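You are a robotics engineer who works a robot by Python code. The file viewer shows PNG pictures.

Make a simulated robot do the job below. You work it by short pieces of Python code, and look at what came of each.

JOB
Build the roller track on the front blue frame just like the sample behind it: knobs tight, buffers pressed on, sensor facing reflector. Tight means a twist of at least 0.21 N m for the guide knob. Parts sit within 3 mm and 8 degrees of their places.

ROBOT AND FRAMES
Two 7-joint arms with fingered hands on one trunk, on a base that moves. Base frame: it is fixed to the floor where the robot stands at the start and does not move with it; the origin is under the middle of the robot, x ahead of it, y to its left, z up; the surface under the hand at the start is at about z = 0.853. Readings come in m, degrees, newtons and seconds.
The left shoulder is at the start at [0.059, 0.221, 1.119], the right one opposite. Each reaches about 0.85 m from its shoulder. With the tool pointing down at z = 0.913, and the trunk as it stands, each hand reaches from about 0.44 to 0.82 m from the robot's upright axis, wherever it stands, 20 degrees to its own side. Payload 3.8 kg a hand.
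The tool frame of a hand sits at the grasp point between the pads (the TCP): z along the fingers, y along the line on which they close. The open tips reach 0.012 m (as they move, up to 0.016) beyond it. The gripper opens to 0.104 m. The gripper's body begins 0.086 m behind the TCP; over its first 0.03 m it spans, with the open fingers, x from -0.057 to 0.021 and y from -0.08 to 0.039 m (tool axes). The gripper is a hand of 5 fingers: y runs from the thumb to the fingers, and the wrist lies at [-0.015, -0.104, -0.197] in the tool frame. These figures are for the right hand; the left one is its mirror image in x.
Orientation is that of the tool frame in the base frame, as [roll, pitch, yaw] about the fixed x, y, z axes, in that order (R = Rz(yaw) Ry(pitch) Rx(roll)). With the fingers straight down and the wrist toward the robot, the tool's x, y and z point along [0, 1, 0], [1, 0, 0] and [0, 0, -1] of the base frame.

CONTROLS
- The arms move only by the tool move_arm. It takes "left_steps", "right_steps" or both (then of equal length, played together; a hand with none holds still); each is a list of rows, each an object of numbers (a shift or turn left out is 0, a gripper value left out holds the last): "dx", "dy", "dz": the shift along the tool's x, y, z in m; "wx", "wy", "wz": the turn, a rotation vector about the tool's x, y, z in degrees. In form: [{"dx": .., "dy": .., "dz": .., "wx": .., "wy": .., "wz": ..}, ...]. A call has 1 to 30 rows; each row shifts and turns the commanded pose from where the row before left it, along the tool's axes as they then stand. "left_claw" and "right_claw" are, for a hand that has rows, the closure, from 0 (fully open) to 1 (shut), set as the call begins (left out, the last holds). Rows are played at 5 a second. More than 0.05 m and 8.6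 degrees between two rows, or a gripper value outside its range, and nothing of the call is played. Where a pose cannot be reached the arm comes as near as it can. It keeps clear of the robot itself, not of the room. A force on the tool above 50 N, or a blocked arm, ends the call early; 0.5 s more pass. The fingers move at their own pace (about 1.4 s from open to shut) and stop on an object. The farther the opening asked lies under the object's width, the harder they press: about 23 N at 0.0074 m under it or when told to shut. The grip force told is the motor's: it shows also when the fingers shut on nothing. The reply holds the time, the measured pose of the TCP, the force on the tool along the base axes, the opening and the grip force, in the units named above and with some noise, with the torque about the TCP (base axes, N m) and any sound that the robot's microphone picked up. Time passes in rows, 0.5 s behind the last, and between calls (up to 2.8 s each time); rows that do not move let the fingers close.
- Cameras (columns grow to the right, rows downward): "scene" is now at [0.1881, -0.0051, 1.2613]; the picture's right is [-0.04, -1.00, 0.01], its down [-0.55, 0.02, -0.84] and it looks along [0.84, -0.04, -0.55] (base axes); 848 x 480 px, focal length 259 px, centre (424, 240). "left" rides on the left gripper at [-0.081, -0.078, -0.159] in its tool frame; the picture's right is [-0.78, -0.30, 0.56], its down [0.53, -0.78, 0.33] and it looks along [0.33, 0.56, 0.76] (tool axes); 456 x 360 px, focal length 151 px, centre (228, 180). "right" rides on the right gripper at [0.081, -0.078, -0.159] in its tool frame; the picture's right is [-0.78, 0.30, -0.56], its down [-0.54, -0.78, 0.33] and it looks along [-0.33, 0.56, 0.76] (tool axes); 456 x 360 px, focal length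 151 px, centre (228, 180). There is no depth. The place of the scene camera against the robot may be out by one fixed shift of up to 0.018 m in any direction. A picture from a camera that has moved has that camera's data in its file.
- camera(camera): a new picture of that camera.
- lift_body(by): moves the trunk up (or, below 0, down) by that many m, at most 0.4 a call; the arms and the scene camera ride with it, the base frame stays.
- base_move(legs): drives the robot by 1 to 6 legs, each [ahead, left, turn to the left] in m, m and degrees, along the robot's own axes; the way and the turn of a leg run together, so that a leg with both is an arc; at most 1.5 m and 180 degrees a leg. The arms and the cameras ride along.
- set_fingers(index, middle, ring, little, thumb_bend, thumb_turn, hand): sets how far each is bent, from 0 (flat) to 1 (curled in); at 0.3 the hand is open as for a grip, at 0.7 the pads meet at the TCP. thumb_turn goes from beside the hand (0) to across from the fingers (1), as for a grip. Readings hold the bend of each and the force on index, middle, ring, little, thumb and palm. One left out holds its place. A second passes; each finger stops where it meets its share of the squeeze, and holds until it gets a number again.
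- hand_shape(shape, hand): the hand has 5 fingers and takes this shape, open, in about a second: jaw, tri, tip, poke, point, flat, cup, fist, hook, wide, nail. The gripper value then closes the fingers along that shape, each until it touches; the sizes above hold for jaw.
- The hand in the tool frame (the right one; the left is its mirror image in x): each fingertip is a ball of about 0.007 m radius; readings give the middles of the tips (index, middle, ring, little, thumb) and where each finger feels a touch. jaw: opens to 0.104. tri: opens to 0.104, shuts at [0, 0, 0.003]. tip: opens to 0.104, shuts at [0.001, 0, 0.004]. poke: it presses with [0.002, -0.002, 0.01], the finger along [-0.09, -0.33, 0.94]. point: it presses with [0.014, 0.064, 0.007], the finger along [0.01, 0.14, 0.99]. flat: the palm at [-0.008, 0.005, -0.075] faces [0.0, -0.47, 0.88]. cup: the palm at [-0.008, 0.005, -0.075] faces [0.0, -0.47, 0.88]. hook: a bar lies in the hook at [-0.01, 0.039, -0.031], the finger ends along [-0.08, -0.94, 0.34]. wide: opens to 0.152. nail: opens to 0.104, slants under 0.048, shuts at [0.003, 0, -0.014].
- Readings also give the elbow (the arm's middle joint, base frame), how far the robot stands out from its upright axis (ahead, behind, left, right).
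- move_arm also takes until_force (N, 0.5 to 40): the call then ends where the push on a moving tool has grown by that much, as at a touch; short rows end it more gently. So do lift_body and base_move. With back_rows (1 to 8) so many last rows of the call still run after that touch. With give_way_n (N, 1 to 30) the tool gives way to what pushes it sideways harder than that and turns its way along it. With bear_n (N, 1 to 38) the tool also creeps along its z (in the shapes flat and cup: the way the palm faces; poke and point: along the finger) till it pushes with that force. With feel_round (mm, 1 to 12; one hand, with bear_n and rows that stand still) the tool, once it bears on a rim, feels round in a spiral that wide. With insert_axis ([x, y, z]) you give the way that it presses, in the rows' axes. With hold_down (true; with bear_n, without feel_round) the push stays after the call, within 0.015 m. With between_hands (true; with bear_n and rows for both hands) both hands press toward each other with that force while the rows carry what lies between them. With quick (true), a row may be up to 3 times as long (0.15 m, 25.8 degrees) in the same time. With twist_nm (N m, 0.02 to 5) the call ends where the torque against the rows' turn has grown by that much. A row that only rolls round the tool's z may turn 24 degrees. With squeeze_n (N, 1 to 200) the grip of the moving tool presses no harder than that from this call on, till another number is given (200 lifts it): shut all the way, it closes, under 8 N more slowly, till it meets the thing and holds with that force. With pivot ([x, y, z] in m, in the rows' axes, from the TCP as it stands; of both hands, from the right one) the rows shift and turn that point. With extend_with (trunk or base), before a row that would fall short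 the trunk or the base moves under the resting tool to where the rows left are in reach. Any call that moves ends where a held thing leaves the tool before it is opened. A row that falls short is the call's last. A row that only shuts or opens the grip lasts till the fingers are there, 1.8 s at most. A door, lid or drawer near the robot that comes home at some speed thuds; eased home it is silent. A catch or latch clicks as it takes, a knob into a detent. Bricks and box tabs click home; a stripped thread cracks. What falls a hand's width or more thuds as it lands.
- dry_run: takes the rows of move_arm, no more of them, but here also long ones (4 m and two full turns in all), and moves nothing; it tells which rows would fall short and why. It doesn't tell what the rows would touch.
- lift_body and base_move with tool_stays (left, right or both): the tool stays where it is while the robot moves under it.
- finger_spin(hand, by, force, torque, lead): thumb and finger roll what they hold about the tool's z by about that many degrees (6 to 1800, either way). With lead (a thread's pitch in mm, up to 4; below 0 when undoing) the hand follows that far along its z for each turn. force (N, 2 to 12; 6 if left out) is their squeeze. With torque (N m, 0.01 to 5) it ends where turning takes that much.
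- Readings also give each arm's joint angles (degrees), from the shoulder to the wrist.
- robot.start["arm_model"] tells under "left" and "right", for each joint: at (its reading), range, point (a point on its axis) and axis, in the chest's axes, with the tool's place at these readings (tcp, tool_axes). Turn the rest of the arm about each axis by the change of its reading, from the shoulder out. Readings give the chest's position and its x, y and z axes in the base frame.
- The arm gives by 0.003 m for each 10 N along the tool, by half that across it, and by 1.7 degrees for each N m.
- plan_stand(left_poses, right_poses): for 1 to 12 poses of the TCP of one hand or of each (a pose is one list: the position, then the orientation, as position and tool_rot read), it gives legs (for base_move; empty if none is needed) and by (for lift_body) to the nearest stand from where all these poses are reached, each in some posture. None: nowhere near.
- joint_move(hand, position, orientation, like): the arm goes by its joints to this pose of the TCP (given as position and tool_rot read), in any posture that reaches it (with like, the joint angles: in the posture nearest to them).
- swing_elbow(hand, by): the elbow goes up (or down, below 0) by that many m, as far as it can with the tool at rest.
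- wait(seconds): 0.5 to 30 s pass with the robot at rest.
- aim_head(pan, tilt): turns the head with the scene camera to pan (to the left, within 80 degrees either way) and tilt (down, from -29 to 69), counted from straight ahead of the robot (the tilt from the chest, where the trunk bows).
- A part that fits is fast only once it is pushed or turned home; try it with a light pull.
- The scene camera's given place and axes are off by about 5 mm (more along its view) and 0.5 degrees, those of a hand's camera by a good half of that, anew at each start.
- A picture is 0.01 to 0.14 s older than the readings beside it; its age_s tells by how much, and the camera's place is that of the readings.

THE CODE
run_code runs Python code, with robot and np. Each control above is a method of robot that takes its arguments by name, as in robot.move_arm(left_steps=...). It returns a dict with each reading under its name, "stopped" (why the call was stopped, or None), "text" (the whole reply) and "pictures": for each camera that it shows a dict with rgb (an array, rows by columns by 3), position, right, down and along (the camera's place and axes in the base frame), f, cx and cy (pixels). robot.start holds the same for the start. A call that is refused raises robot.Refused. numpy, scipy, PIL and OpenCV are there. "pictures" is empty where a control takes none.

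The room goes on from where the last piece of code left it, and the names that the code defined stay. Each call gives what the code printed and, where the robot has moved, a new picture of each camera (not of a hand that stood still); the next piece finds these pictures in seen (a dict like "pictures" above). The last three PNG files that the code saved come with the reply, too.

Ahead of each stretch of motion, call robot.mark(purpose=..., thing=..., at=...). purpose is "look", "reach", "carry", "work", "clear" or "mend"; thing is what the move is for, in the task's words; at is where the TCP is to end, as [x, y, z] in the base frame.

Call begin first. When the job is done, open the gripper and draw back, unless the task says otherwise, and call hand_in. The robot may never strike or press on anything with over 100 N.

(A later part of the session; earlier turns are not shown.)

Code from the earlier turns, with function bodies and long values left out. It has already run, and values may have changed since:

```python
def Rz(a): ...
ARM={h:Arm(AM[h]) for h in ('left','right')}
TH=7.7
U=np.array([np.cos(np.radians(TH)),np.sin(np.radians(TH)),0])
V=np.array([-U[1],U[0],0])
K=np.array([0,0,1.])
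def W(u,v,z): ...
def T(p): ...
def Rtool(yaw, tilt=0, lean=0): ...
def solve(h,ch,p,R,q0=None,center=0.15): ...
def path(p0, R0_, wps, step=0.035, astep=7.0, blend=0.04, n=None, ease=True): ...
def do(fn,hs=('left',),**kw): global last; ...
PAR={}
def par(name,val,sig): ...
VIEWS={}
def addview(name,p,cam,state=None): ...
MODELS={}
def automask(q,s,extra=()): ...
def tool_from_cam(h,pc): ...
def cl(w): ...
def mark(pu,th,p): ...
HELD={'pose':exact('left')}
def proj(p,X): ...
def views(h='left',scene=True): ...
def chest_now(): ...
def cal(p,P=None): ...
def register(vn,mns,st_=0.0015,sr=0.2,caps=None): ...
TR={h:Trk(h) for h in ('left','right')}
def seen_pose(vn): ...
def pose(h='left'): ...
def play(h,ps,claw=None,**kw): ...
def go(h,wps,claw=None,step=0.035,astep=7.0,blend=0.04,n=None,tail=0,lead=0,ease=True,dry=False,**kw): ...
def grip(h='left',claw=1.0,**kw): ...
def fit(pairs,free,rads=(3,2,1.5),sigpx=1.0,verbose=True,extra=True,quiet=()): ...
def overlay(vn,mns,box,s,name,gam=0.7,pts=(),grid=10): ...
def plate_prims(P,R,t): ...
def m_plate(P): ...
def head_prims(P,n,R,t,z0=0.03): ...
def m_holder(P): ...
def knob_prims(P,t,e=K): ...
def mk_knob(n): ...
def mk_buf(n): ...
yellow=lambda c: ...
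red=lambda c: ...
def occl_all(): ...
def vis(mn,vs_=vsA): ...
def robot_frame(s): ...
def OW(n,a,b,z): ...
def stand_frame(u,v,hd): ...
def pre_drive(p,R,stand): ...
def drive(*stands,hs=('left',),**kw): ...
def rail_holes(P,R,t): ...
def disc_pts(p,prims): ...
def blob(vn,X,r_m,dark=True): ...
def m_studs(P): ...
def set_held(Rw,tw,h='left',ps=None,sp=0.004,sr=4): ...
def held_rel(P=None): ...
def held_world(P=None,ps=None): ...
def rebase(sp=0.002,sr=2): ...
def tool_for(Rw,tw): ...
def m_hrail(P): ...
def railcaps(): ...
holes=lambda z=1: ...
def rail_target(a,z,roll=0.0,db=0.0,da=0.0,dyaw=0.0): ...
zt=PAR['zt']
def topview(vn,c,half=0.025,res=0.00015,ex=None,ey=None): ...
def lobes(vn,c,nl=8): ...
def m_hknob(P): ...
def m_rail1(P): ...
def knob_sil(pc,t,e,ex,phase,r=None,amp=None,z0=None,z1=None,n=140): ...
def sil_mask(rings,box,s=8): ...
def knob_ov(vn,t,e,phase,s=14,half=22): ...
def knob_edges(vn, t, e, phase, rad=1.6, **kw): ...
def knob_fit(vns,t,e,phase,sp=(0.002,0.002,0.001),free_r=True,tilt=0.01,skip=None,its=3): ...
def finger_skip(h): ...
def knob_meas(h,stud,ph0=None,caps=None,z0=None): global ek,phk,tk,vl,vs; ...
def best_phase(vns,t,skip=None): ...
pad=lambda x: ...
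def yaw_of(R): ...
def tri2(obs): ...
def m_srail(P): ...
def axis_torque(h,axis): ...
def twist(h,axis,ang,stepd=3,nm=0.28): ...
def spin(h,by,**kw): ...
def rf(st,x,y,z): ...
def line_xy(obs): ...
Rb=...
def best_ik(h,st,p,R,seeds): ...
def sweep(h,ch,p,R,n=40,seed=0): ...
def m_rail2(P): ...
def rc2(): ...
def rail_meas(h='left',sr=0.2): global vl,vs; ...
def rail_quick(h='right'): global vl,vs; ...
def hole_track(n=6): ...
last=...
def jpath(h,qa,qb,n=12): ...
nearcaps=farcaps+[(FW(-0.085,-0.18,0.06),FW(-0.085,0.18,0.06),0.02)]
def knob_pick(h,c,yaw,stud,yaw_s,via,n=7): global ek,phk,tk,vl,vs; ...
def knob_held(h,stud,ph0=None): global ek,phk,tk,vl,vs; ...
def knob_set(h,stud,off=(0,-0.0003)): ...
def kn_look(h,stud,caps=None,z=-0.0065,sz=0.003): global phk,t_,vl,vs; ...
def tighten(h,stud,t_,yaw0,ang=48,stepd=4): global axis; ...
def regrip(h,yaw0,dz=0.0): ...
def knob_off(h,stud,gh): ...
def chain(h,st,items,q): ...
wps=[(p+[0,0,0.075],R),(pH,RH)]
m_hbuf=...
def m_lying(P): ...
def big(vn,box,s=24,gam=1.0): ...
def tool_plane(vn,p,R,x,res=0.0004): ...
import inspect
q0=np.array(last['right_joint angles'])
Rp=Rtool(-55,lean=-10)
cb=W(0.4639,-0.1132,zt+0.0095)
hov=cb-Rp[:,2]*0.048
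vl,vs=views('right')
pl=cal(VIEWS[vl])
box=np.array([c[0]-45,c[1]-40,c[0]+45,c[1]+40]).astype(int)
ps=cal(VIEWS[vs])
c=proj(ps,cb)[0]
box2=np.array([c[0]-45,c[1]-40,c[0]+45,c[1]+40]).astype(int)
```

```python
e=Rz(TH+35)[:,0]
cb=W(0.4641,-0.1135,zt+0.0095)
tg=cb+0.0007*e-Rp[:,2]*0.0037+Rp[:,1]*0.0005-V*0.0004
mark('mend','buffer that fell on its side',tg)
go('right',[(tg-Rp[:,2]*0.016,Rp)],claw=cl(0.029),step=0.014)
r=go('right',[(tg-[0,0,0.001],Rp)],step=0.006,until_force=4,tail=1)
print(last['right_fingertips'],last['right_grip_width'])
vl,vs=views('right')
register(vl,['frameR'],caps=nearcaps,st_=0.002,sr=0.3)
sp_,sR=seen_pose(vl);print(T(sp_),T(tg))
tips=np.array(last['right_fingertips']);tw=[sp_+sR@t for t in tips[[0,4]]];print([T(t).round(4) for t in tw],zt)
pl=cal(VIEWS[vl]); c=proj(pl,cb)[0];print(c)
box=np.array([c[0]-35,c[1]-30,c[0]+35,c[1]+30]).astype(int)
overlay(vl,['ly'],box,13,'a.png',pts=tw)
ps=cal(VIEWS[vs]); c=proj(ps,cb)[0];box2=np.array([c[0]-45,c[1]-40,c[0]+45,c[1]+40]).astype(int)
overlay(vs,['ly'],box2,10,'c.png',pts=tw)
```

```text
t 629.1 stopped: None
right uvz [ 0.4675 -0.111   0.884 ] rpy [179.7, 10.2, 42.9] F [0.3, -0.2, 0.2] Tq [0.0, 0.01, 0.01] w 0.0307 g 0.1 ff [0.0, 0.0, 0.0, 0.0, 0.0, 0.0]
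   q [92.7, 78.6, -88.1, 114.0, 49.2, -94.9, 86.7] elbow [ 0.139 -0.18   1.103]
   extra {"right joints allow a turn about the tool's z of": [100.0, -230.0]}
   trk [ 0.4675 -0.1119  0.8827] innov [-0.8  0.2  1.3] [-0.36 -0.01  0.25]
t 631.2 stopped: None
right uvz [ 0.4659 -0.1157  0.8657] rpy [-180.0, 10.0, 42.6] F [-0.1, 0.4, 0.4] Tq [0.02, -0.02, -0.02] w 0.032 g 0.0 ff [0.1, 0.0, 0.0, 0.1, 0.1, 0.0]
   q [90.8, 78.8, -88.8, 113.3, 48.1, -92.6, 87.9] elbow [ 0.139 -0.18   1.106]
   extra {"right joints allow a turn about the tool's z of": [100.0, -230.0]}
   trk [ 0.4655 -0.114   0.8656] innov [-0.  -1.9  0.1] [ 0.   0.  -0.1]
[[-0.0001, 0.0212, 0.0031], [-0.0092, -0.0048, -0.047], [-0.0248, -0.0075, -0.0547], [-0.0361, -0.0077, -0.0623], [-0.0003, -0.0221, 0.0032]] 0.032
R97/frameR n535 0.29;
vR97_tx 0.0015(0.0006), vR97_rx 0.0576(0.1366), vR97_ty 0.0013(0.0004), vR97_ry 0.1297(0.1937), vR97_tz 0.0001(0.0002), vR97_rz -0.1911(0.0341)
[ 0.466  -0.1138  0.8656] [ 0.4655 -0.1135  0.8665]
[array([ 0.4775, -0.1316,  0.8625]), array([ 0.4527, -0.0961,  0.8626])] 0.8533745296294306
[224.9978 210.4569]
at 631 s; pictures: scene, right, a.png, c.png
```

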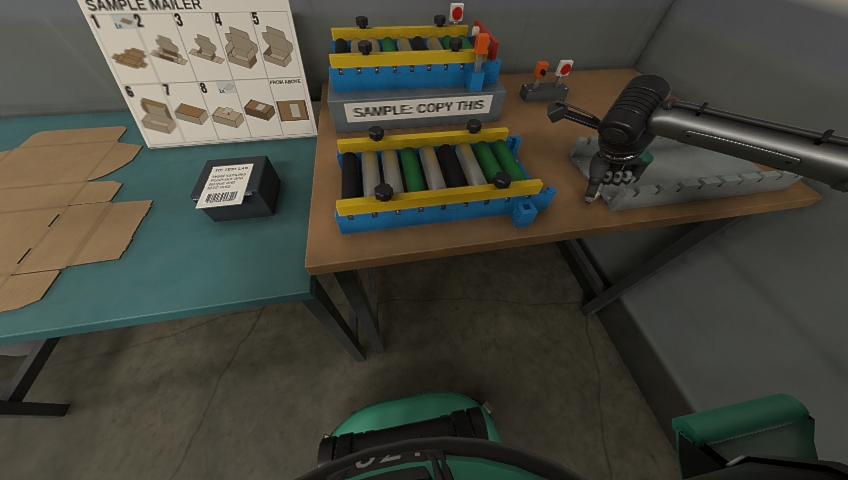

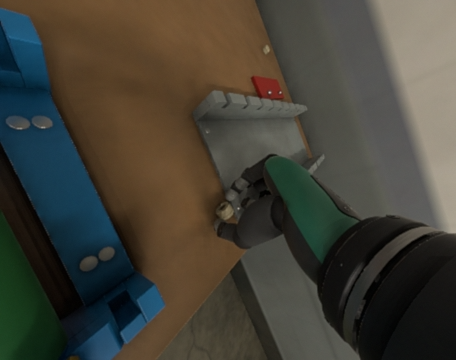

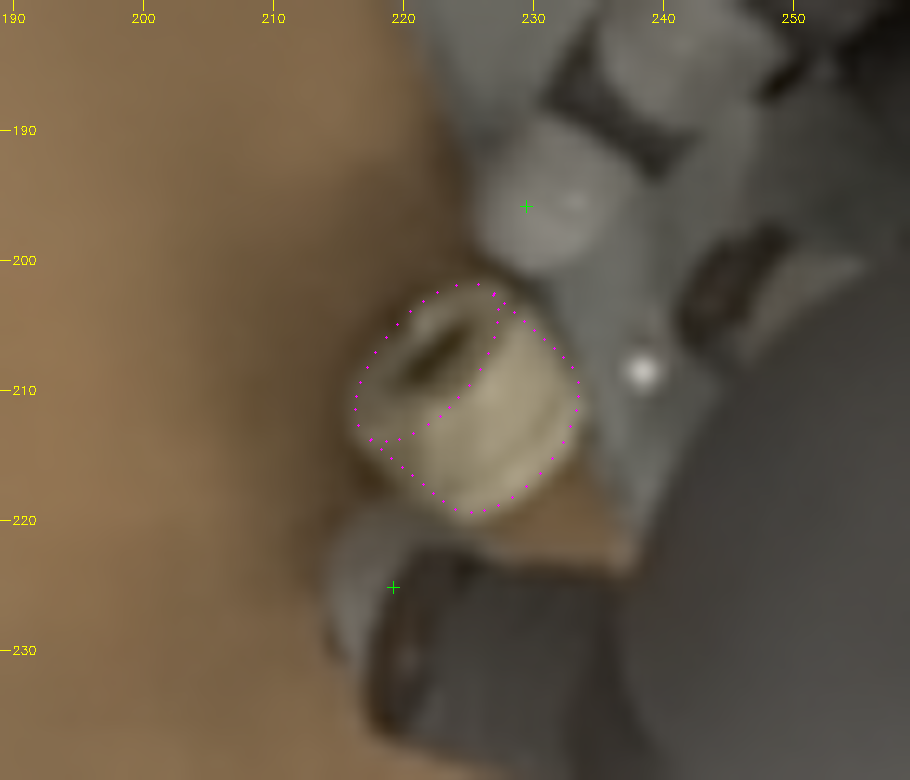

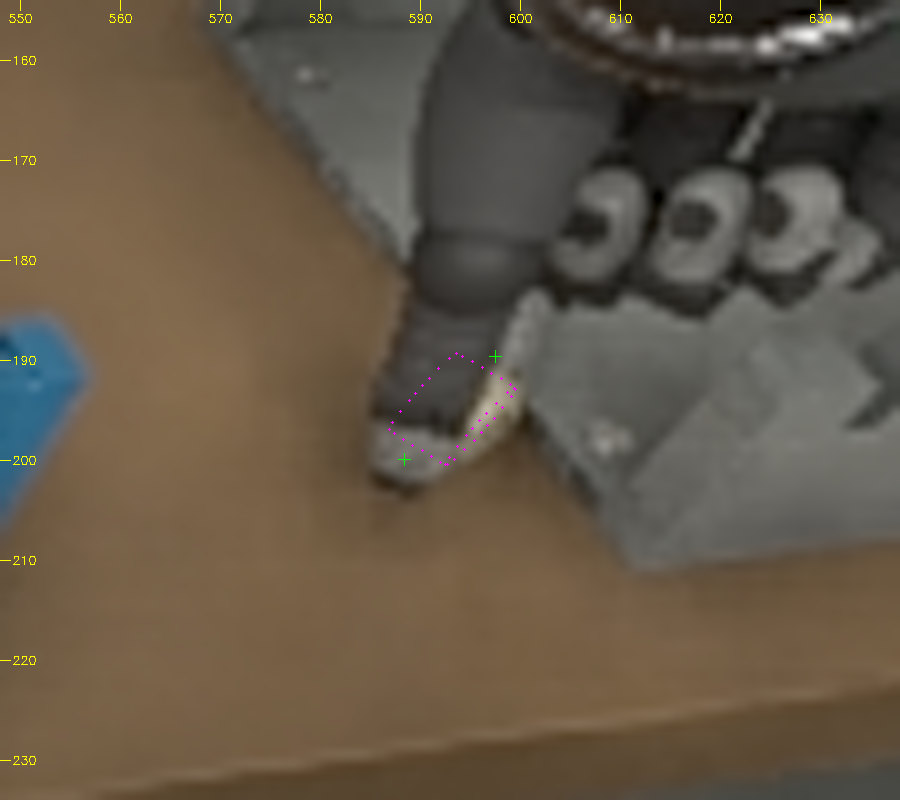

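```python
grip('right',1.0,squeeze_n=7)
play('right',[pose('right')]*2)
print(last['right_fingertips'],last['right_grip_width'],last['right_finger forces'])
p,R=pose('right')
mark('mend','buffer that fell on its side',p+[0,0,0.03])
go('right',[(p+[0,0,0.03]+V*0.004+U*0.004,R)],step=0.01)
print(last['right_fingertips'],last['right_grip_width'],last['right_finger forces'])
vl,vs=views('right')
overlay(vl,[],box,13,'a.png')
```

```text
t 632.5 stopped: None
right uvz [ 0.4659 -0.1154  0.8657] rpy [179.9, 10.0, 42.7] F [-0.6, 0.8, 0.6] Tq [0.01, 0.01, 0.01] w 0.016 g 7.1 ff [6.2, 0.1, 0.1, 0.0, 6.0, 0.0]
   q [90.8, 78.8, -88.8, 113.3, 48.1, -92.6, 87.9] elbow [ 0.139 -0.18   1.106]
   extra {'left_mean force': [-0.23, -0.12, -0.27], 'right_mean force': [-0.04, 0.13, 0.35], 'right_touch': [[-0.0001, 0.0104, 0.0034], None, None, None, [-0.0017, -0.0099, 0.0048]], "right joints allow a turn about the tool's z of": [100.0, -230.0]}
   trk [ 0.4655 -0.1143  0.8656] innov [ 0.1 -1.1  0.1] [-0.08 -0.07  0.04]
   tips [[-0.0001, 0.0148, 0.0043], [-0.0083, -0.0028, -0.0512], [-0.0253, -0.0079, -0.0591], [-0.0363, -0.0076, -0.0642], [-0.0011, -0.0159, 0.0026]]
t 633.3 stopped: None
right uvz [ 0.466  -0.1155  0.8658] rpy [-180.0, 9.9, 42.6] F [0.2, 0.6, 0.4] Tq [0.0, 0.02, 0.01] w 0.015 g 7.0 ff [6.5, 0.1, 0.0, 0.0, 6.4, 0.1]
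   q [90.8, 78.8, -88.8, 113.3, 48.1, -92.6, 87.9] elbow [ 0.139 -0.18   1.106]
   extra {'left_mean force': [-0.04, 0.22, -0.25], 'right_mean force': [-0.19, 0.02, -0.18], 'right_touch': [[0.0012, 0.0099, 0.0034], None, None, None, [-0.0004, -0.0107, 0.0043]], "right joints allow a turn about the tool's z of": [100.0, -230.0]}
   trk [ 0.4655 -0.1145  0.8656] innov [ 0.1 -0.9  0.2] [ 0.06 -0.09 -0.08]
[[0.0009, 0.0148, 0.0037], [-0.0075, -0.0025, -0.0574], [-0.0254, -0.0056, -0.0647], [-0.0365, -0.0054, -0.0697], [0.0001, -0.0159, 0.0028]] 0.015 [6.5, 0.1, 0.0, 0.0, 6.4, 0.1]
t 634.8 stopped: None
right uvz [ 0.4708 -0.1104  0.8952] rpy [-180.0, 10.0, 42.7] F [0.5, 0.5, 1.1] Tq [-0.01, -0.02, -0.02] w 0.015 g 6.9 ff [6.5, 0.1, 0.0, 0.0, 6.4, 0.0]
   q [92.9, 78.3, -86.1, 113.6, 50.2, -96.3, 85.6] elbow [ 0.143 -0.179  1.106]
   extra {'right_touch': [[0.0011, 0.0101, 0.0028], None, None, None, [-0.0016, -0.01, 0.0044]], "right joints allow a turn about the tool's z of": [110.0, -230.0]}
   trk [ 0.4695 -0.1105  0.8954] innov [-0.2 -0.1 -0.9] [-0.01 -0.01  0.03]
[[0.0009, 0.0148, 0.0037], [-0.0079, -0.0019, -0.0581], [-0.025, -0.0034, -0.0666], [-0.0372, -0.0051, -0.0694], [0.0001, -0.0159, 0.0028]] 0.015 [6.5, 0.1, 0.0, 0.0, 6.4, 0.0]
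at 635 s; pictures: scene, right, a.png
```

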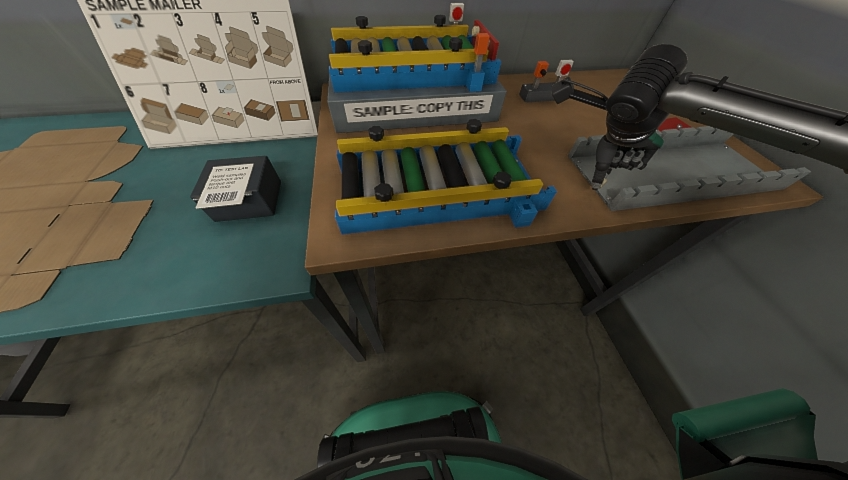

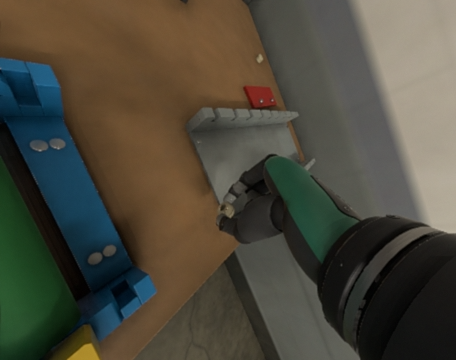

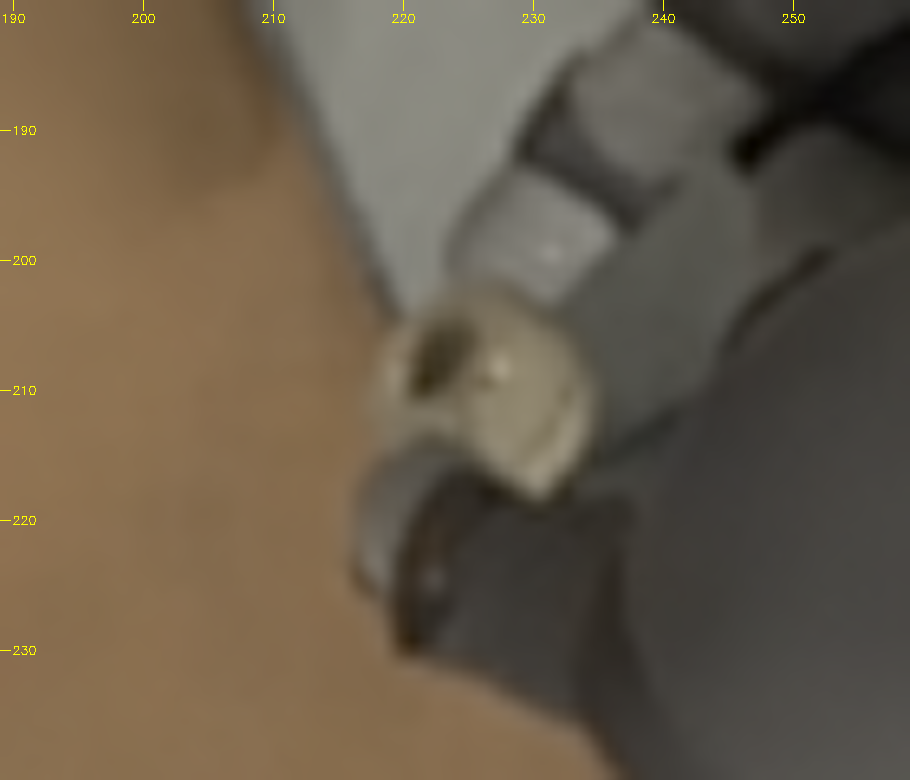

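```python
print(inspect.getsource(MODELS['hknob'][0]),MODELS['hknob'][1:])
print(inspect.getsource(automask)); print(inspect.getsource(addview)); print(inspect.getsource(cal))
def m_hbuf(P):
    R,t=held_world(P)
    return [('cyl',t,t+R[:,2]*P['b_h'],P['b_r'])]
MODELS['hbuf']=(m_hbuf,None)
p,R=pose('right')
Rb=np.column_stack([np.cross(K,-e)*-1,K*1.0,-e]);Rb[:,0]=np.cross(Rb[:,1],Rb[:,2])
cw=p+R@np.array([-0.0005,-0.0005,0.0035])
set_held(Rb,cw+e*0.0063,'right',sp=0.002,sr=8)
overlay(vl,['hbuf'],np.array([210,195,242,227]),26,'a.png',grid=5)
Rrel=Rtool(58,lean=-68);prel=W(0.44,-0.08,zt+0.0125)
wps=[(W(0.462,-0.095,zt+0.06),Rtool(-15,lean=-15)),(W(0.447,-0.083,zt+0.055),Rtool(35,lean=-40)),(prel+[0,0,0.012],Rrel)]
go('right',wps,dry=True,astep=8)
```

```text
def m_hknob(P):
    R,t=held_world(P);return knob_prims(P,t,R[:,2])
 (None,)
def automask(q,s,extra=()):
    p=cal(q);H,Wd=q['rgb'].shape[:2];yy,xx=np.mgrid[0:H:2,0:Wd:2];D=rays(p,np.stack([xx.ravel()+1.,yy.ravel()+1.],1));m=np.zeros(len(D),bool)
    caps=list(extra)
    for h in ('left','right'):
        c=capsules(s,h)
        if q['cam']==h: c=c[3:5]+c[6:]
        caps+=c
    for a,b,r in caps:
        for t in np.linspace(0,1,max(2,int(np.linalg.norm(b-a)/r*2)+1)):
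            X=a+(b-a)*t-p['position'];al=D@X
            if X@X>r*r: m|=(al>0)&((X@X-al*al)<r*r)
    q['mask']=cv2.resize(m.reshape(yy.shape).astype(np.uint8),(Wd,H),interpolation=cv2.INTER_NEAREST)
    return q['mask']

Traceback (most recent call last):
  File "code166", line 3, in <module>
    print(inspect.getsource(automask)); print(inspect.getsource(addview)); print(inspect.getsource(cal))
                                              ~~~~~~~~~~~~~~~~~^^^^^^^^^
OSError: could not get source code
at 635 s; pictures: none, as the robot has not moved
```

```python
def m_hbuf(P):
    R,t=held_world(P)
    return [('cyl',t,t+R[:,2]*P['b_h'],P['b_r'])]
MODELS['hbuf']=(m_hbuf,None)
p,R=pose('right')
Rb=np.column_stack([np.cross(K,-e),K*1.0,-e])
cw=p+R@np.array([-0.0005,-0.0005,0.0035])
set_held(Rb,cw+e*0.0063,'right',sp=0.002,sr=8)
overlay(vl,['hbuf'],np.array([210,195,242,227]),26,'a.png',grid=5)
Rrel=Rtool(58,lean=-68);prel=W(0.44,-0.08,zt+0.0125)
wps=[(W(0.462,-0.095,zt+0.06),Rtool(-15,lean=-15)),(W(0.447,-0.083,zt+0.055),Rtool(35,lean=-40)),(prel+[0,0,0.012],Rrel)]
go('right',wps,dry=True,astep=8)
q=np.array(last['right_joint angles'])
for pp,RR in path(p,R,wps,step=0.035,astep=7.0,blend=0.04):
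    q,err,mar,pts=solve('right',chest_now(),pp,RR,q,center=0.02);print(q.round(0),round(err,3),round(mar),T(pts[3]).round(2))
```

```text
19 every row is in reach
right fingertips at the last pose, as now bent (base frame): [[0.456, -0.008, 0.875], [0.399, -0.001, 0.907], [0.398, -0.002, 0.926], [0.398, -0.004, 0.938], [0.443, -0.036, 0.876]]
[ 92.  79. -85. 114.  50. -95.  83.] 0.0 20 [ 0.14 -0.18  1.11]
[ 91.  81. -84. 116.  49. -92.  78.] 0.0 23 [ 0.13 -0.18  1.11]
[ 90.  83. -83. 119.  49. -89.  72.] 0.0 25 [ 0.12 -0.19  1.11]
[ 89.  85. -81. 120.  49. -85.  66.] 0.0 24 [ 0.11 -0.19  1.11]
[ 87.  87. -79. 122.  49. -81.  60.] 0.0 22 [ 0.1  -0.19  1.11]
[ 86.  89. -78. 123.  50. -77.  54.] 0.0 21 [ 0.09 -0.19  1.11]
[ 84.  91. -77. 125.  50. -73.  48.] 0.0 19 [ 0.08 -0.19  1.12]
[ 82.  92. -76. 127.  48. -70.  43.] 0.0 17 [ 0.07 -0.19  1.12]
[ 80.  94. -75. 129.  47. -67.  39.] 0.0 15 [ 0.06 -0.19  1.12]
[ 78.  96. -74. 131.  45. -63.  34.] 0.0 13 [ 0.05 -0.19  1.13]
[ 76.  99. -74. 132.  43. -58.  30.] 0.0 12 [ 0.04 -0.19  1.13]
[ 74. 101. -73. 134.  42. -54.  25.] 0.0 10 [ 0.03 -0.19  1.14]
[ 72. 103. -73. 135.  40. -49.  20.] 0.0 9 [ 0.02 -0.19  1.14]
[ 70. 105. -73. 135.  39. -44.  15.] 0.0 9 [ 0.02 -0.19  1.15]
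[ 68. 107. -74. 136.  36. -38.  12.] 0.0 8 [ 0.01 -0.19  1.15]
[ 68. 109. -77. 138.  23. -33.  16.] 0.0 6 [-0.   -0.18  1.16]
[ 68. 110. -82. 138.   8. -29.  22.] 0.0 6 [-0.01 -0.18  1.16]
[ 70. 111. -89. 138.  -9. -26.  30.] 0.0 6 [-0.01 -0.18  1.16]
[ 73. 111. -96. 137. -28. -24.  40.] 0.0 7 [-0.02 -0.18  1.15]
[  74.  111. -100.  136.  -44.  -24.   49.] 0.0 8 [-0.02 -0.18  1.15]
[ 71. 111. -99. 135. -52. -25.  55.] 0.0 9 [-0.02 -0.18  1.15]
at 635 s; pictures: scene, a.png
```

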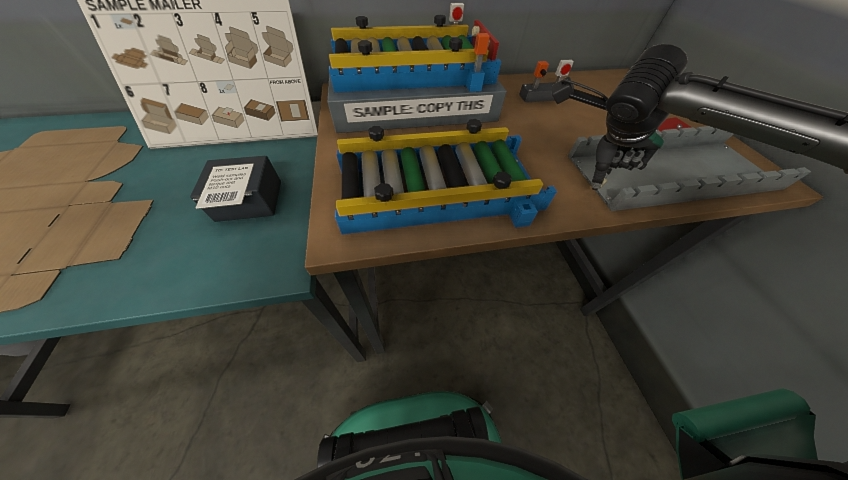

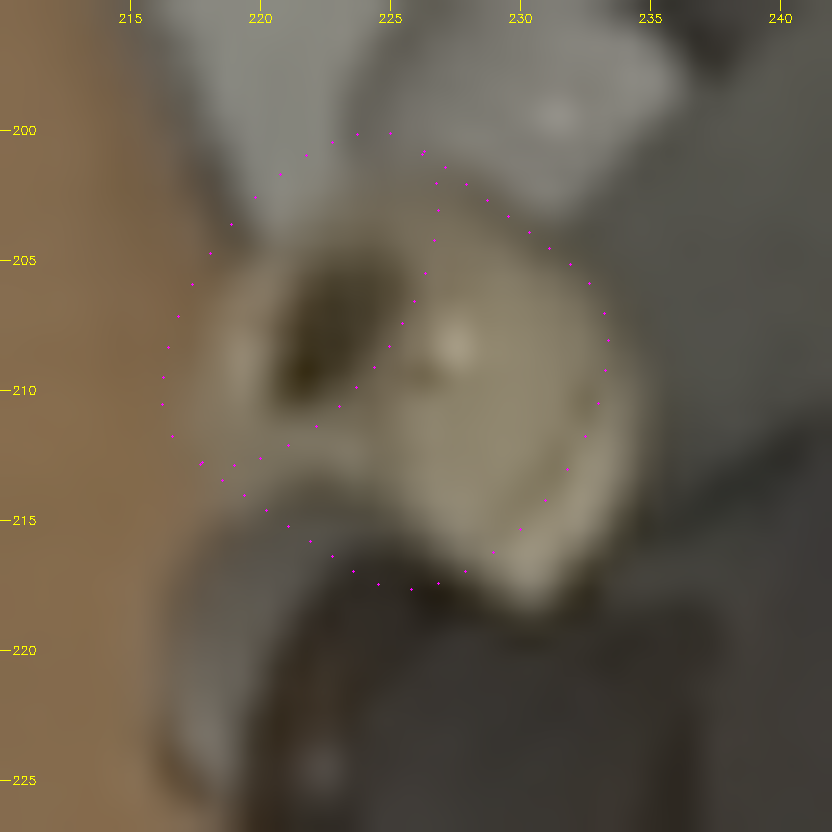

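```python
from scipy.optimize import least_squares
def cam_tool(vn):
    # camera in tool frame (calibrated), for things fixed to the hand
    pl=cal(VIEWS[vn]);p,R=seen_pose(vn) if 'v%s_tx'%vn in PAR else tool_from_cam(VIEWS[vn]['cam'],VIEWS[vn])
    return pl,p,R
pl,p,R=cam_tool(vl)
print(np.round((p-pose('right')[0])*1000,1))
def circ(c,ax,r,n=120):
    a=np.cross(ax,[0.3,0.5,0.8]);a/=np.linalg.norm(a);b=np.cross(ax,a);t=np.linspace(0,2*np.pi,n)
    return c+r*(np.outer(np.cos(t),a)+np.outer(np.sin(t),b))
def dist_to(pts,uv): return np.array([np.min(np.linalg.norm(uv-q,axis=1)) for q in np.atleast_2d(pts)])
def axv(a,b): return np.array([np.cos(np.radians(a))*np.cos(np.radians(b)),np.sin(np.radians(a))*np.cos(np.radians(b)),np.sin(np.radians(b))])
obs=dict(hole=[(222.8,207.7)],hrim=[(220.6,210.3),(225.6,205.6),(220.8,206.8),(224.3,209.2)],rim=[(217.6,210),(218.6,206.3),(222,202.8),(226,201.6)],cap=[(234.4,211),(233,216),(230.6,218.5)])
def res(x):
    c=x[:3]*1e-3;ax=axv(x[3],x[4]);f=lambda X:proj(pl,p+X@R.T)
    h=c+ax*0.0063;r=list((f(h[None])[0]-obs['hole'][0])/0.4)
    r+=list(dist_to(obs['hrim'],f(circ(h,ax,0.0043,400)))/0.6)+list(dist_to(obs['rim'],f(circ(h,ax,0.0095,400)))/0.6)+list(dist_to(obs['cap'],f(circ(c-ax*0.0063,ax,0.0095,400)))/0.5)
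    r+=[(x[1]+0.5)/0.8,(x[0]+0.5)/2,(x[2]-3.5)/1.5]
    return r
s=least_squares(res,[-1,-0.5,3.5,-10,0]);print(s.x.round(1),np.round(s.fun,1),np.sqrt(np.diag(np.linalg.inv(s.jac.T@s.jac))).round(1))
print('expected axis (tool) before grip',R.T@e)
ax=R@axv(*s.x[3:]);cw=p+R@s.x[:3]*1e-3
Rb=np.column_stack([np.cross(K,-ax)/np.linalg.norm(np.cross(K,ax)),K*1.0,-ax]);Rb[:,1]=np.cross(Rb[:,2],Rb[:,0])
set_held(Rb,cw+ax*0.0063,'right',ps=(p,R),sp=0.002,sr=8)
overlay(vl,['hbuf'],np.array([210,195,242,227]),26,'a.png',grid=5,pts=circ(cw+ax*0.0063,ax,0.0043,9))
ps=cal(VIEWS[vs]); c=proj(ps,cw)[0];box2=np.array([c[0]-20,c[1]-20,c[0]+20,c[1]+20]).astype(int)
overlay(vs,['hbuf'],box2,20,'c.png')
```

```text
[-1.5 -0.5 -1.2]
[ -1.9  -0.7   2.7   0.8 -16.9] [ 0.5  0.5  0.1  0.2  0.7  0.5  0.6  0.2  0.2  0.1  0.3  1.   1.3 -0.3 -0.7 -0.5] [0.6 0.6 1.1 4.8 4.2]
expected axis (tool) before grip [ 0.985  -0.0014 -0.1724]
at 635 s; pictures: a.png, c.png
```

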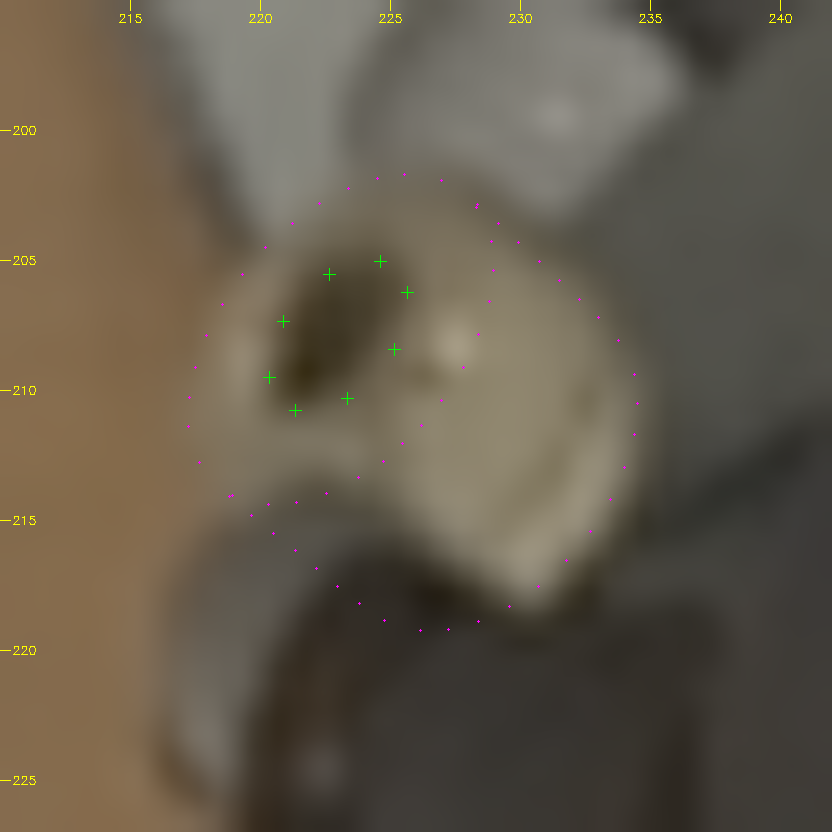

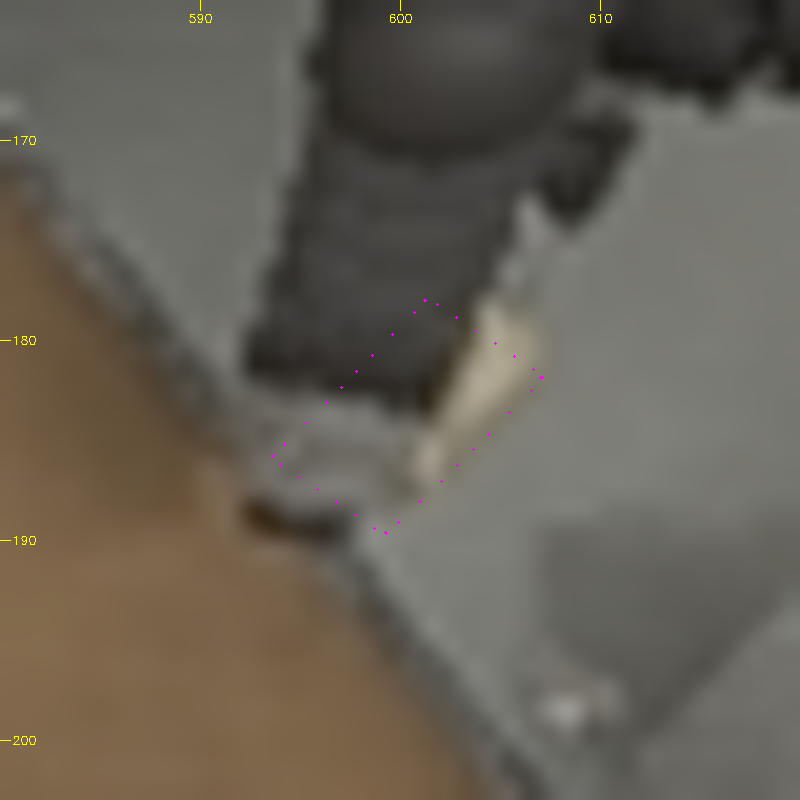

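```python
p,R=pose('right')
Rrel=Rtool(58,lean=-72);prel=W(0.437,-0.08,zt+0.0096)
wps=[(W(0.462,-0.095,zt+0.06),Rtool(-15,lean=-15)),(W(0.447,-0.083,zt+0.06),Rtool(35,lean=-40)),(prel+[0,0,0.02],Rrel)]
mark('mend','buffer that fell on its side',prel)
go('right',wps,astep=7)
print(last['right_fingertips'],last['right_grip_width'],last['right_finger forces'])
vl,vs=views('right')
HELD['pose']=tool_from_cam('right',VIEWS[vl])
overlay(vl,['hbuf'],np.array([195,180,257,242]),14,'a.png',grid=5)
ps=cal(VIEWS[vs]); c=proj(ps,prel)[0];box2=np.array([c[0]-70,c[1]-40,c[0]+70,c[1]+70]).astype(int)
overlay(vs,['hbuf'],box2,8,'c.png')
```

```text
t 639.6 stopped: None
right uvz [ 0.4371 -0.08    0.8825] rpy [179.2, 71.7, 154.9] F [0.7, -0.8, -0.4] Tq [0.04, 0.02, 0.01] w 0.0161 g 7.4 ff [6.2, 0.0, 0.1, 0.0, 6.4, 0.0]
   q [112.5, 120.5, -133.1, 135.5, -37.3, -15.1, 24.3] elbow [-0.07  -0.163  1.07 ]
   extra {'right_touch': [[0.0007, 0.0106, 0.0027], None, None, None, [-0.0005, -0.0101, 0.0044]], "right joints allow a turn about the tool's z of": [10.0, -140.0]}
   trk [ 0.4371 -0.08    0.8829] innov [ 0.6 -0.2 -0.6] [ 0.37  0.12 -0.04]
[[0.0009, 0.0148, 0.0037], [-0.0079, -0.0019, -0.0581], [-0.025, -0.0034, -0.0666], [-0.0372, -0.0051, -0.0694], [0.0007, -0.0145, 0.0028]] 0.0161 [6.2, 0.0, 0.1, 0.0, 6.4, 0.0]
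at 640 s; pictures: scene, right, a.png, c.png
```

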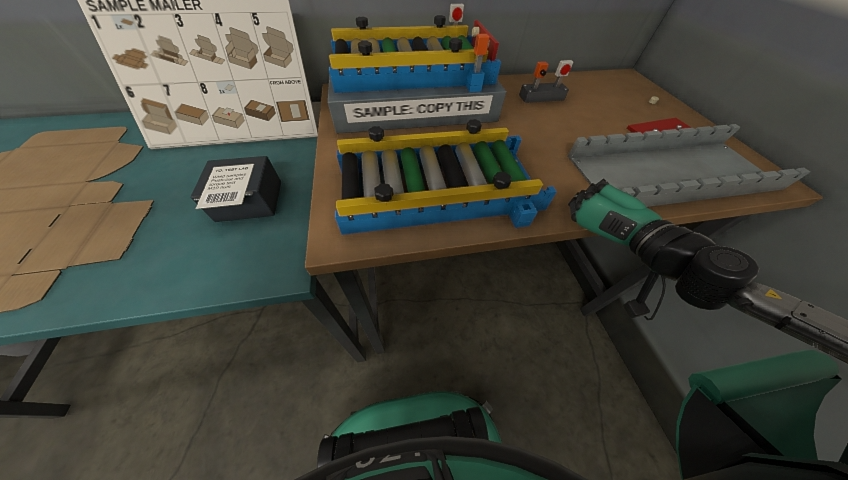

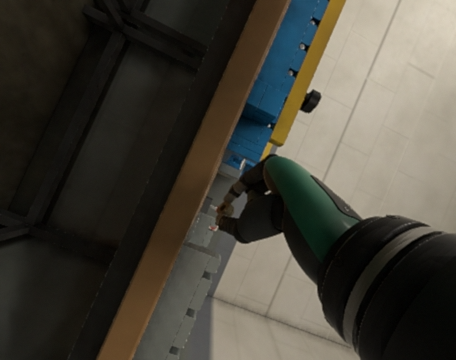

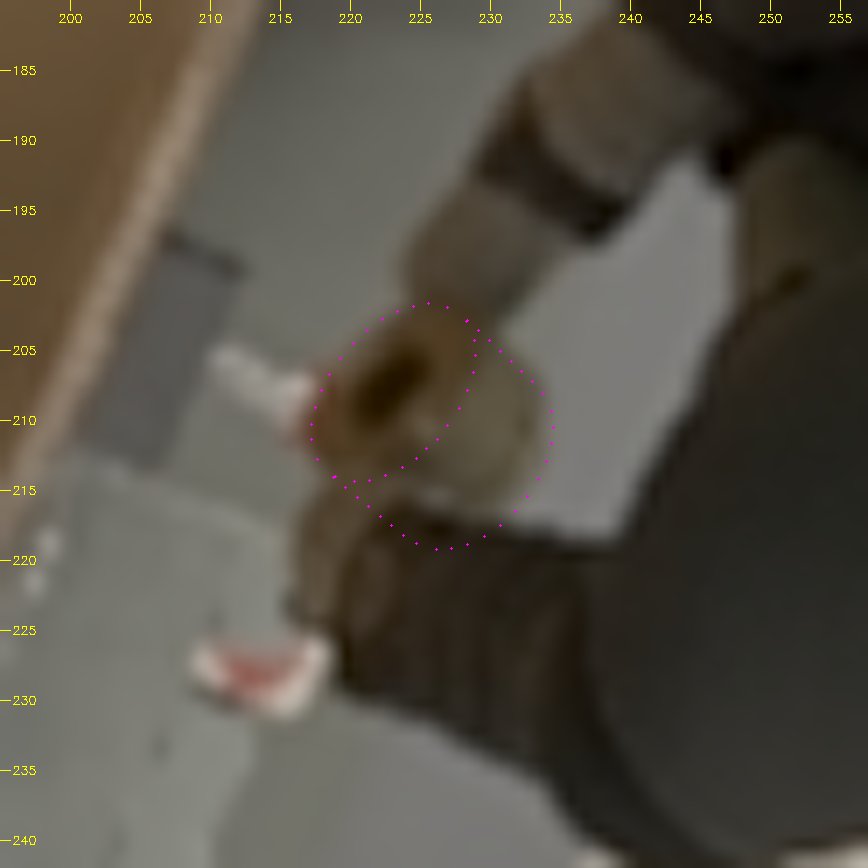

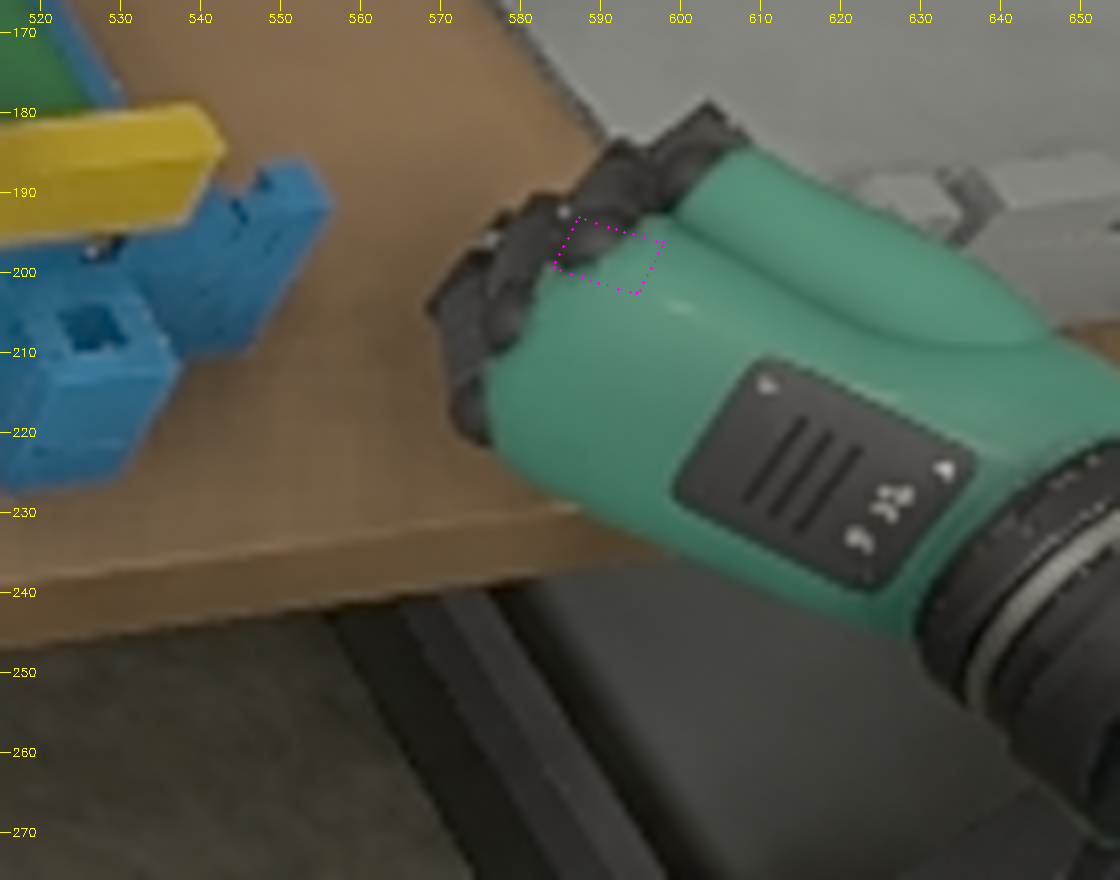

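```python
mark('mend','buffer that fell on its side',prel)
go('right',[(prel+[0,0,0.005],Rrel)],step=0.008)
r=go('right',[(prel-[0,0,0.004],Rrel)],step=0.0015,until_force=2.0,ease=False)
print(last['right_fingertips'],last['right_grip_width'],last['right_finger forces'],last.get('right_touch'), T(np.array(last['right_position']))[2]-zt)
vl,vs=views('right')
HELD['pose']=tool_from_cam('right',VIEWS[vl])
overlay(vl,['hbuf'],np.array([195,180,257,242]),14,'a.png',grid=5,gam=0.5)
```

```text
t 640.4 stopped: None
right uvz [ 0.4359 -0.0792  0.8674] rpy [-179.2, 72.0, 156.3] F [-0.6, 0.4, -1.3] Tq [-0.03, 0.02, 0.01] w 0.0161 g 7.5 ff [6.4, 0.1, 0.1, 0.0, 6.4, 0.0]
   q [116.6, 121.0, -138.8, 133.9, -41.4, -15.1, 25.3] elbow [-0.069 -0.159  1.057]
   extra {'right_touch': [[0.0015, 0.0104, 0.0026], None, None, None, [0.0001, -0.0094, 0.004]], "right joints allow a turn about the tool's z of": [10.0, -140.0]}
   trk [ 0.437  -0.0799  0.8679] innov [ 0.1  0.5 -0.5] [-0.21  0.13 -0.16]
t 641.9 stopped: None
right uvz [ 0.4383 -0.0798  0.8597] rpy [-179.4, 72.0, 156.3] F [-1.4, 0.6, 1.2] Tq [-0.01, 0.03, 0.0] w 0.016 g 6.6 ff [6.3, 0.1, 0.0, 0.0, 6.6, 0.0]
   q [119.1, 121.3, -141.8, 132.8, -43.4, -14.7, 26.0] elbow [-0.069 -0.159  1.052]
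   extra {'right_touch': [[0.0014, 0.0104, 0.0029], None, None, None, [0.0, -0.0101, 0.0034]], "right joints allow a turn about the tool's z of": [0.0, -150.0]}
   trk [ 0.4372 -0.08    0.8591] innov [1.3 0.1 0.9] [-0.16  0.1   0.03]
[[0.0009, 0.0148, 0.0037], [-0.0079, -0.0019, -0.0581], [-0.025, -0.0034, -0.0666], [-0.0372, -0.0051, -0.0694], [-0.0007, -0.0146, 0.0029]] 0.016 [6.3, 0.1, 0.0, 0.0, 6.6, 0.0] [[0.0014, 0.0104, 0.0029], None, None, None, [0.0, -0.0101, 0.0034]] 0.006325470370569408
at 642 s; pictures: scene, right, a.png
```

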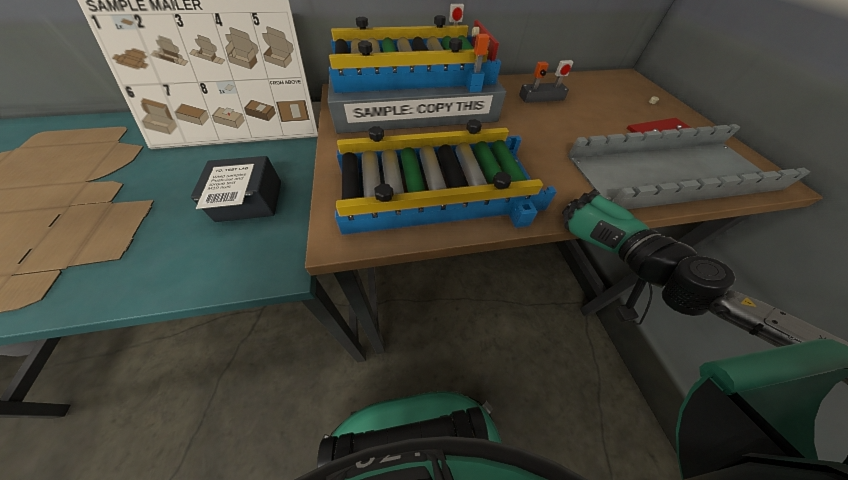

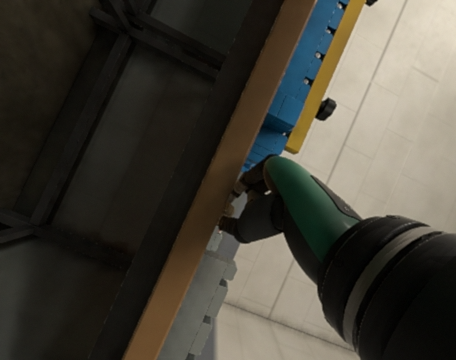

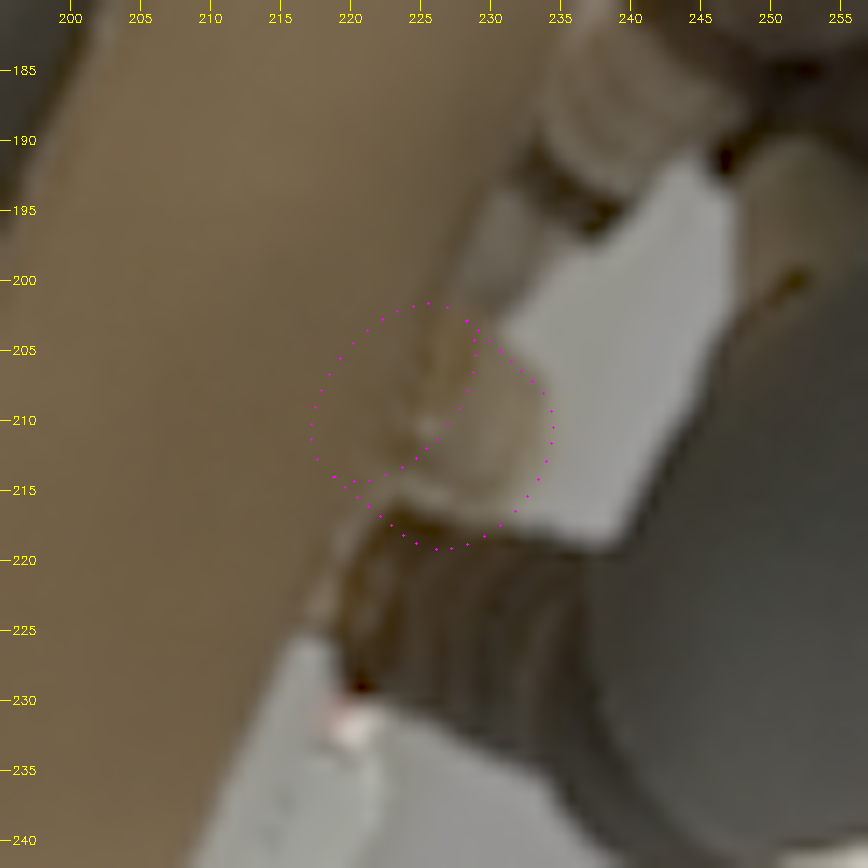

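```python
for vn in ('R99',vl):
    register(vn,['frameR','rail1','rail2','rackN'],st_=0.003,sr=0.5)
    sp_,sR=seen_pose(vn);print(vn,T(sp_),T(sp_)[2]-zt, T(tool_from_cam('right',VIEWS[vn])[0]))
overlay(vl,['frameR','rail1','rail2','rackN'],np.array([150,0,400,360]),3,'a.png',grid=50,gam=0.5)
print(last['text'])
```

```text
R99/frameR n356 0.29; R99/rail2 n117 0.17; R99/rackN n314 0.57;
vR99_tx 0.0012(0.0003), vR99_rx -0.0561(0.0352), vR99_ty 0.0016(0.0005), vR99_ry 0.0489(0.1634), vR99_tz 0.0029(0.0006), vR99_rz -0.1676(0.0993)
R99 [ 0.4394 -0.0795  0.885 ] 0.031602652486550364 [ 0.4381 -0.0804  0.8822]
R100/frameR n178 0.25; R100/rail2 n105 0.10; R100/rackN n301 0.40;
vR100_tx -0.0013(0.0004), vR100_rx 0.0255(0.0406), vR100_ty 0.0026(0.0006), vR100_ry 0.1121(0.2299), vR100_tz 0.0004(0.0008), vR100_rz -0.3632(0.1003)
R100 [ 0.4372 -0.0785  0.8601] 0.00674011135641539 [ 0.4383 -0.08    0.8601]
clock: 641.9
left_position: [0.1453, 0.9084, 1.0602]
left_tool_rot: [179.4, 0.0, 86.6]
left_force: [0.2, -0.3, -0.1]
left_ft_torque: [-0.01, 0.01, 0.01]
left_grip_width: 0.0456
left_grasp_force: 0.1
left_shape: tri
left_bend: [0.52, 0.53, 0.95, 0.96, 0.52, 1.0]
left_finger forces: [0.0, 0.1, 0.0, 0.0, 0.0, 0.0]
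left_fingertips: [[-0.0086, 0.0296, 0.0042], [0.0079, 0.0305, 0.0041], [0.0253, -0.0059, -0.0555], [0.0372, -0.0085, -0.0619], [0.0005, -0.0309, 0.0027]]
left_joint angles: [141.6, 122.5, -85.0, 107.8, 97.1, -100.8, -22.5]
left_elbow: [-0.1524, 0.7921, 1.033]
right_position: [0.445, -0.0204, 0.8597]
right_tool_rot: [-179.4, 72.0, 156.3]
right_force: [-1.4, 0.6, 1.2]
right_ft_torque: [-0.01, 0.03, 0.0]
right_grip_width: 0.016
right_grasp_force: 6.6
right_shape: tip
right_bend: [0.64, 1.0, 1.0, 1.0, 0.64, 1.0]
right_finger forces: [6.3, 0.1, 0.0, 0.0, 6.6, 0.0]
right_fingertips: [[0.0009, 0.0148, 0.0037], [-0.0079, -0.0019, -0.0581], [-0.025, -0.0034, -0.0666], [-0.0372, -0.0051, -0.0694], [-0.0007, -0.0146, 0.0029]]
right_touch: [[0.0014, 0.0104, 0.0029], -, -, -, [0.0, -0.0101, 0.0034]]
right_joint angles: [119.1, 121.3, -141.8, 132.8, -43.4, -14.7, 26.0]
right_elbow: [-0.0471, -0.1664, 1.0525]
right joints allow a turn about the tool's z of: [0.0, -150.0]
trunk travel left (down, up): [-0.196, 0.261]
robot x, y, heading: [-0.0492, 0.3159, 7.8]
stands out: [0.466, 0.37, 0.643, 0.555]
chest position: [-0.0304, 0.3208, 1.1243]
chest axes: [[0.9757, 0.1324, -0.1748], [-0.1345, 0.9909, -0.0001], [0.1732, 0.0236, 0.9846]]
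head pan, tilt: [-10.0, 44.9]
at 642 s; pictures: a.png
```

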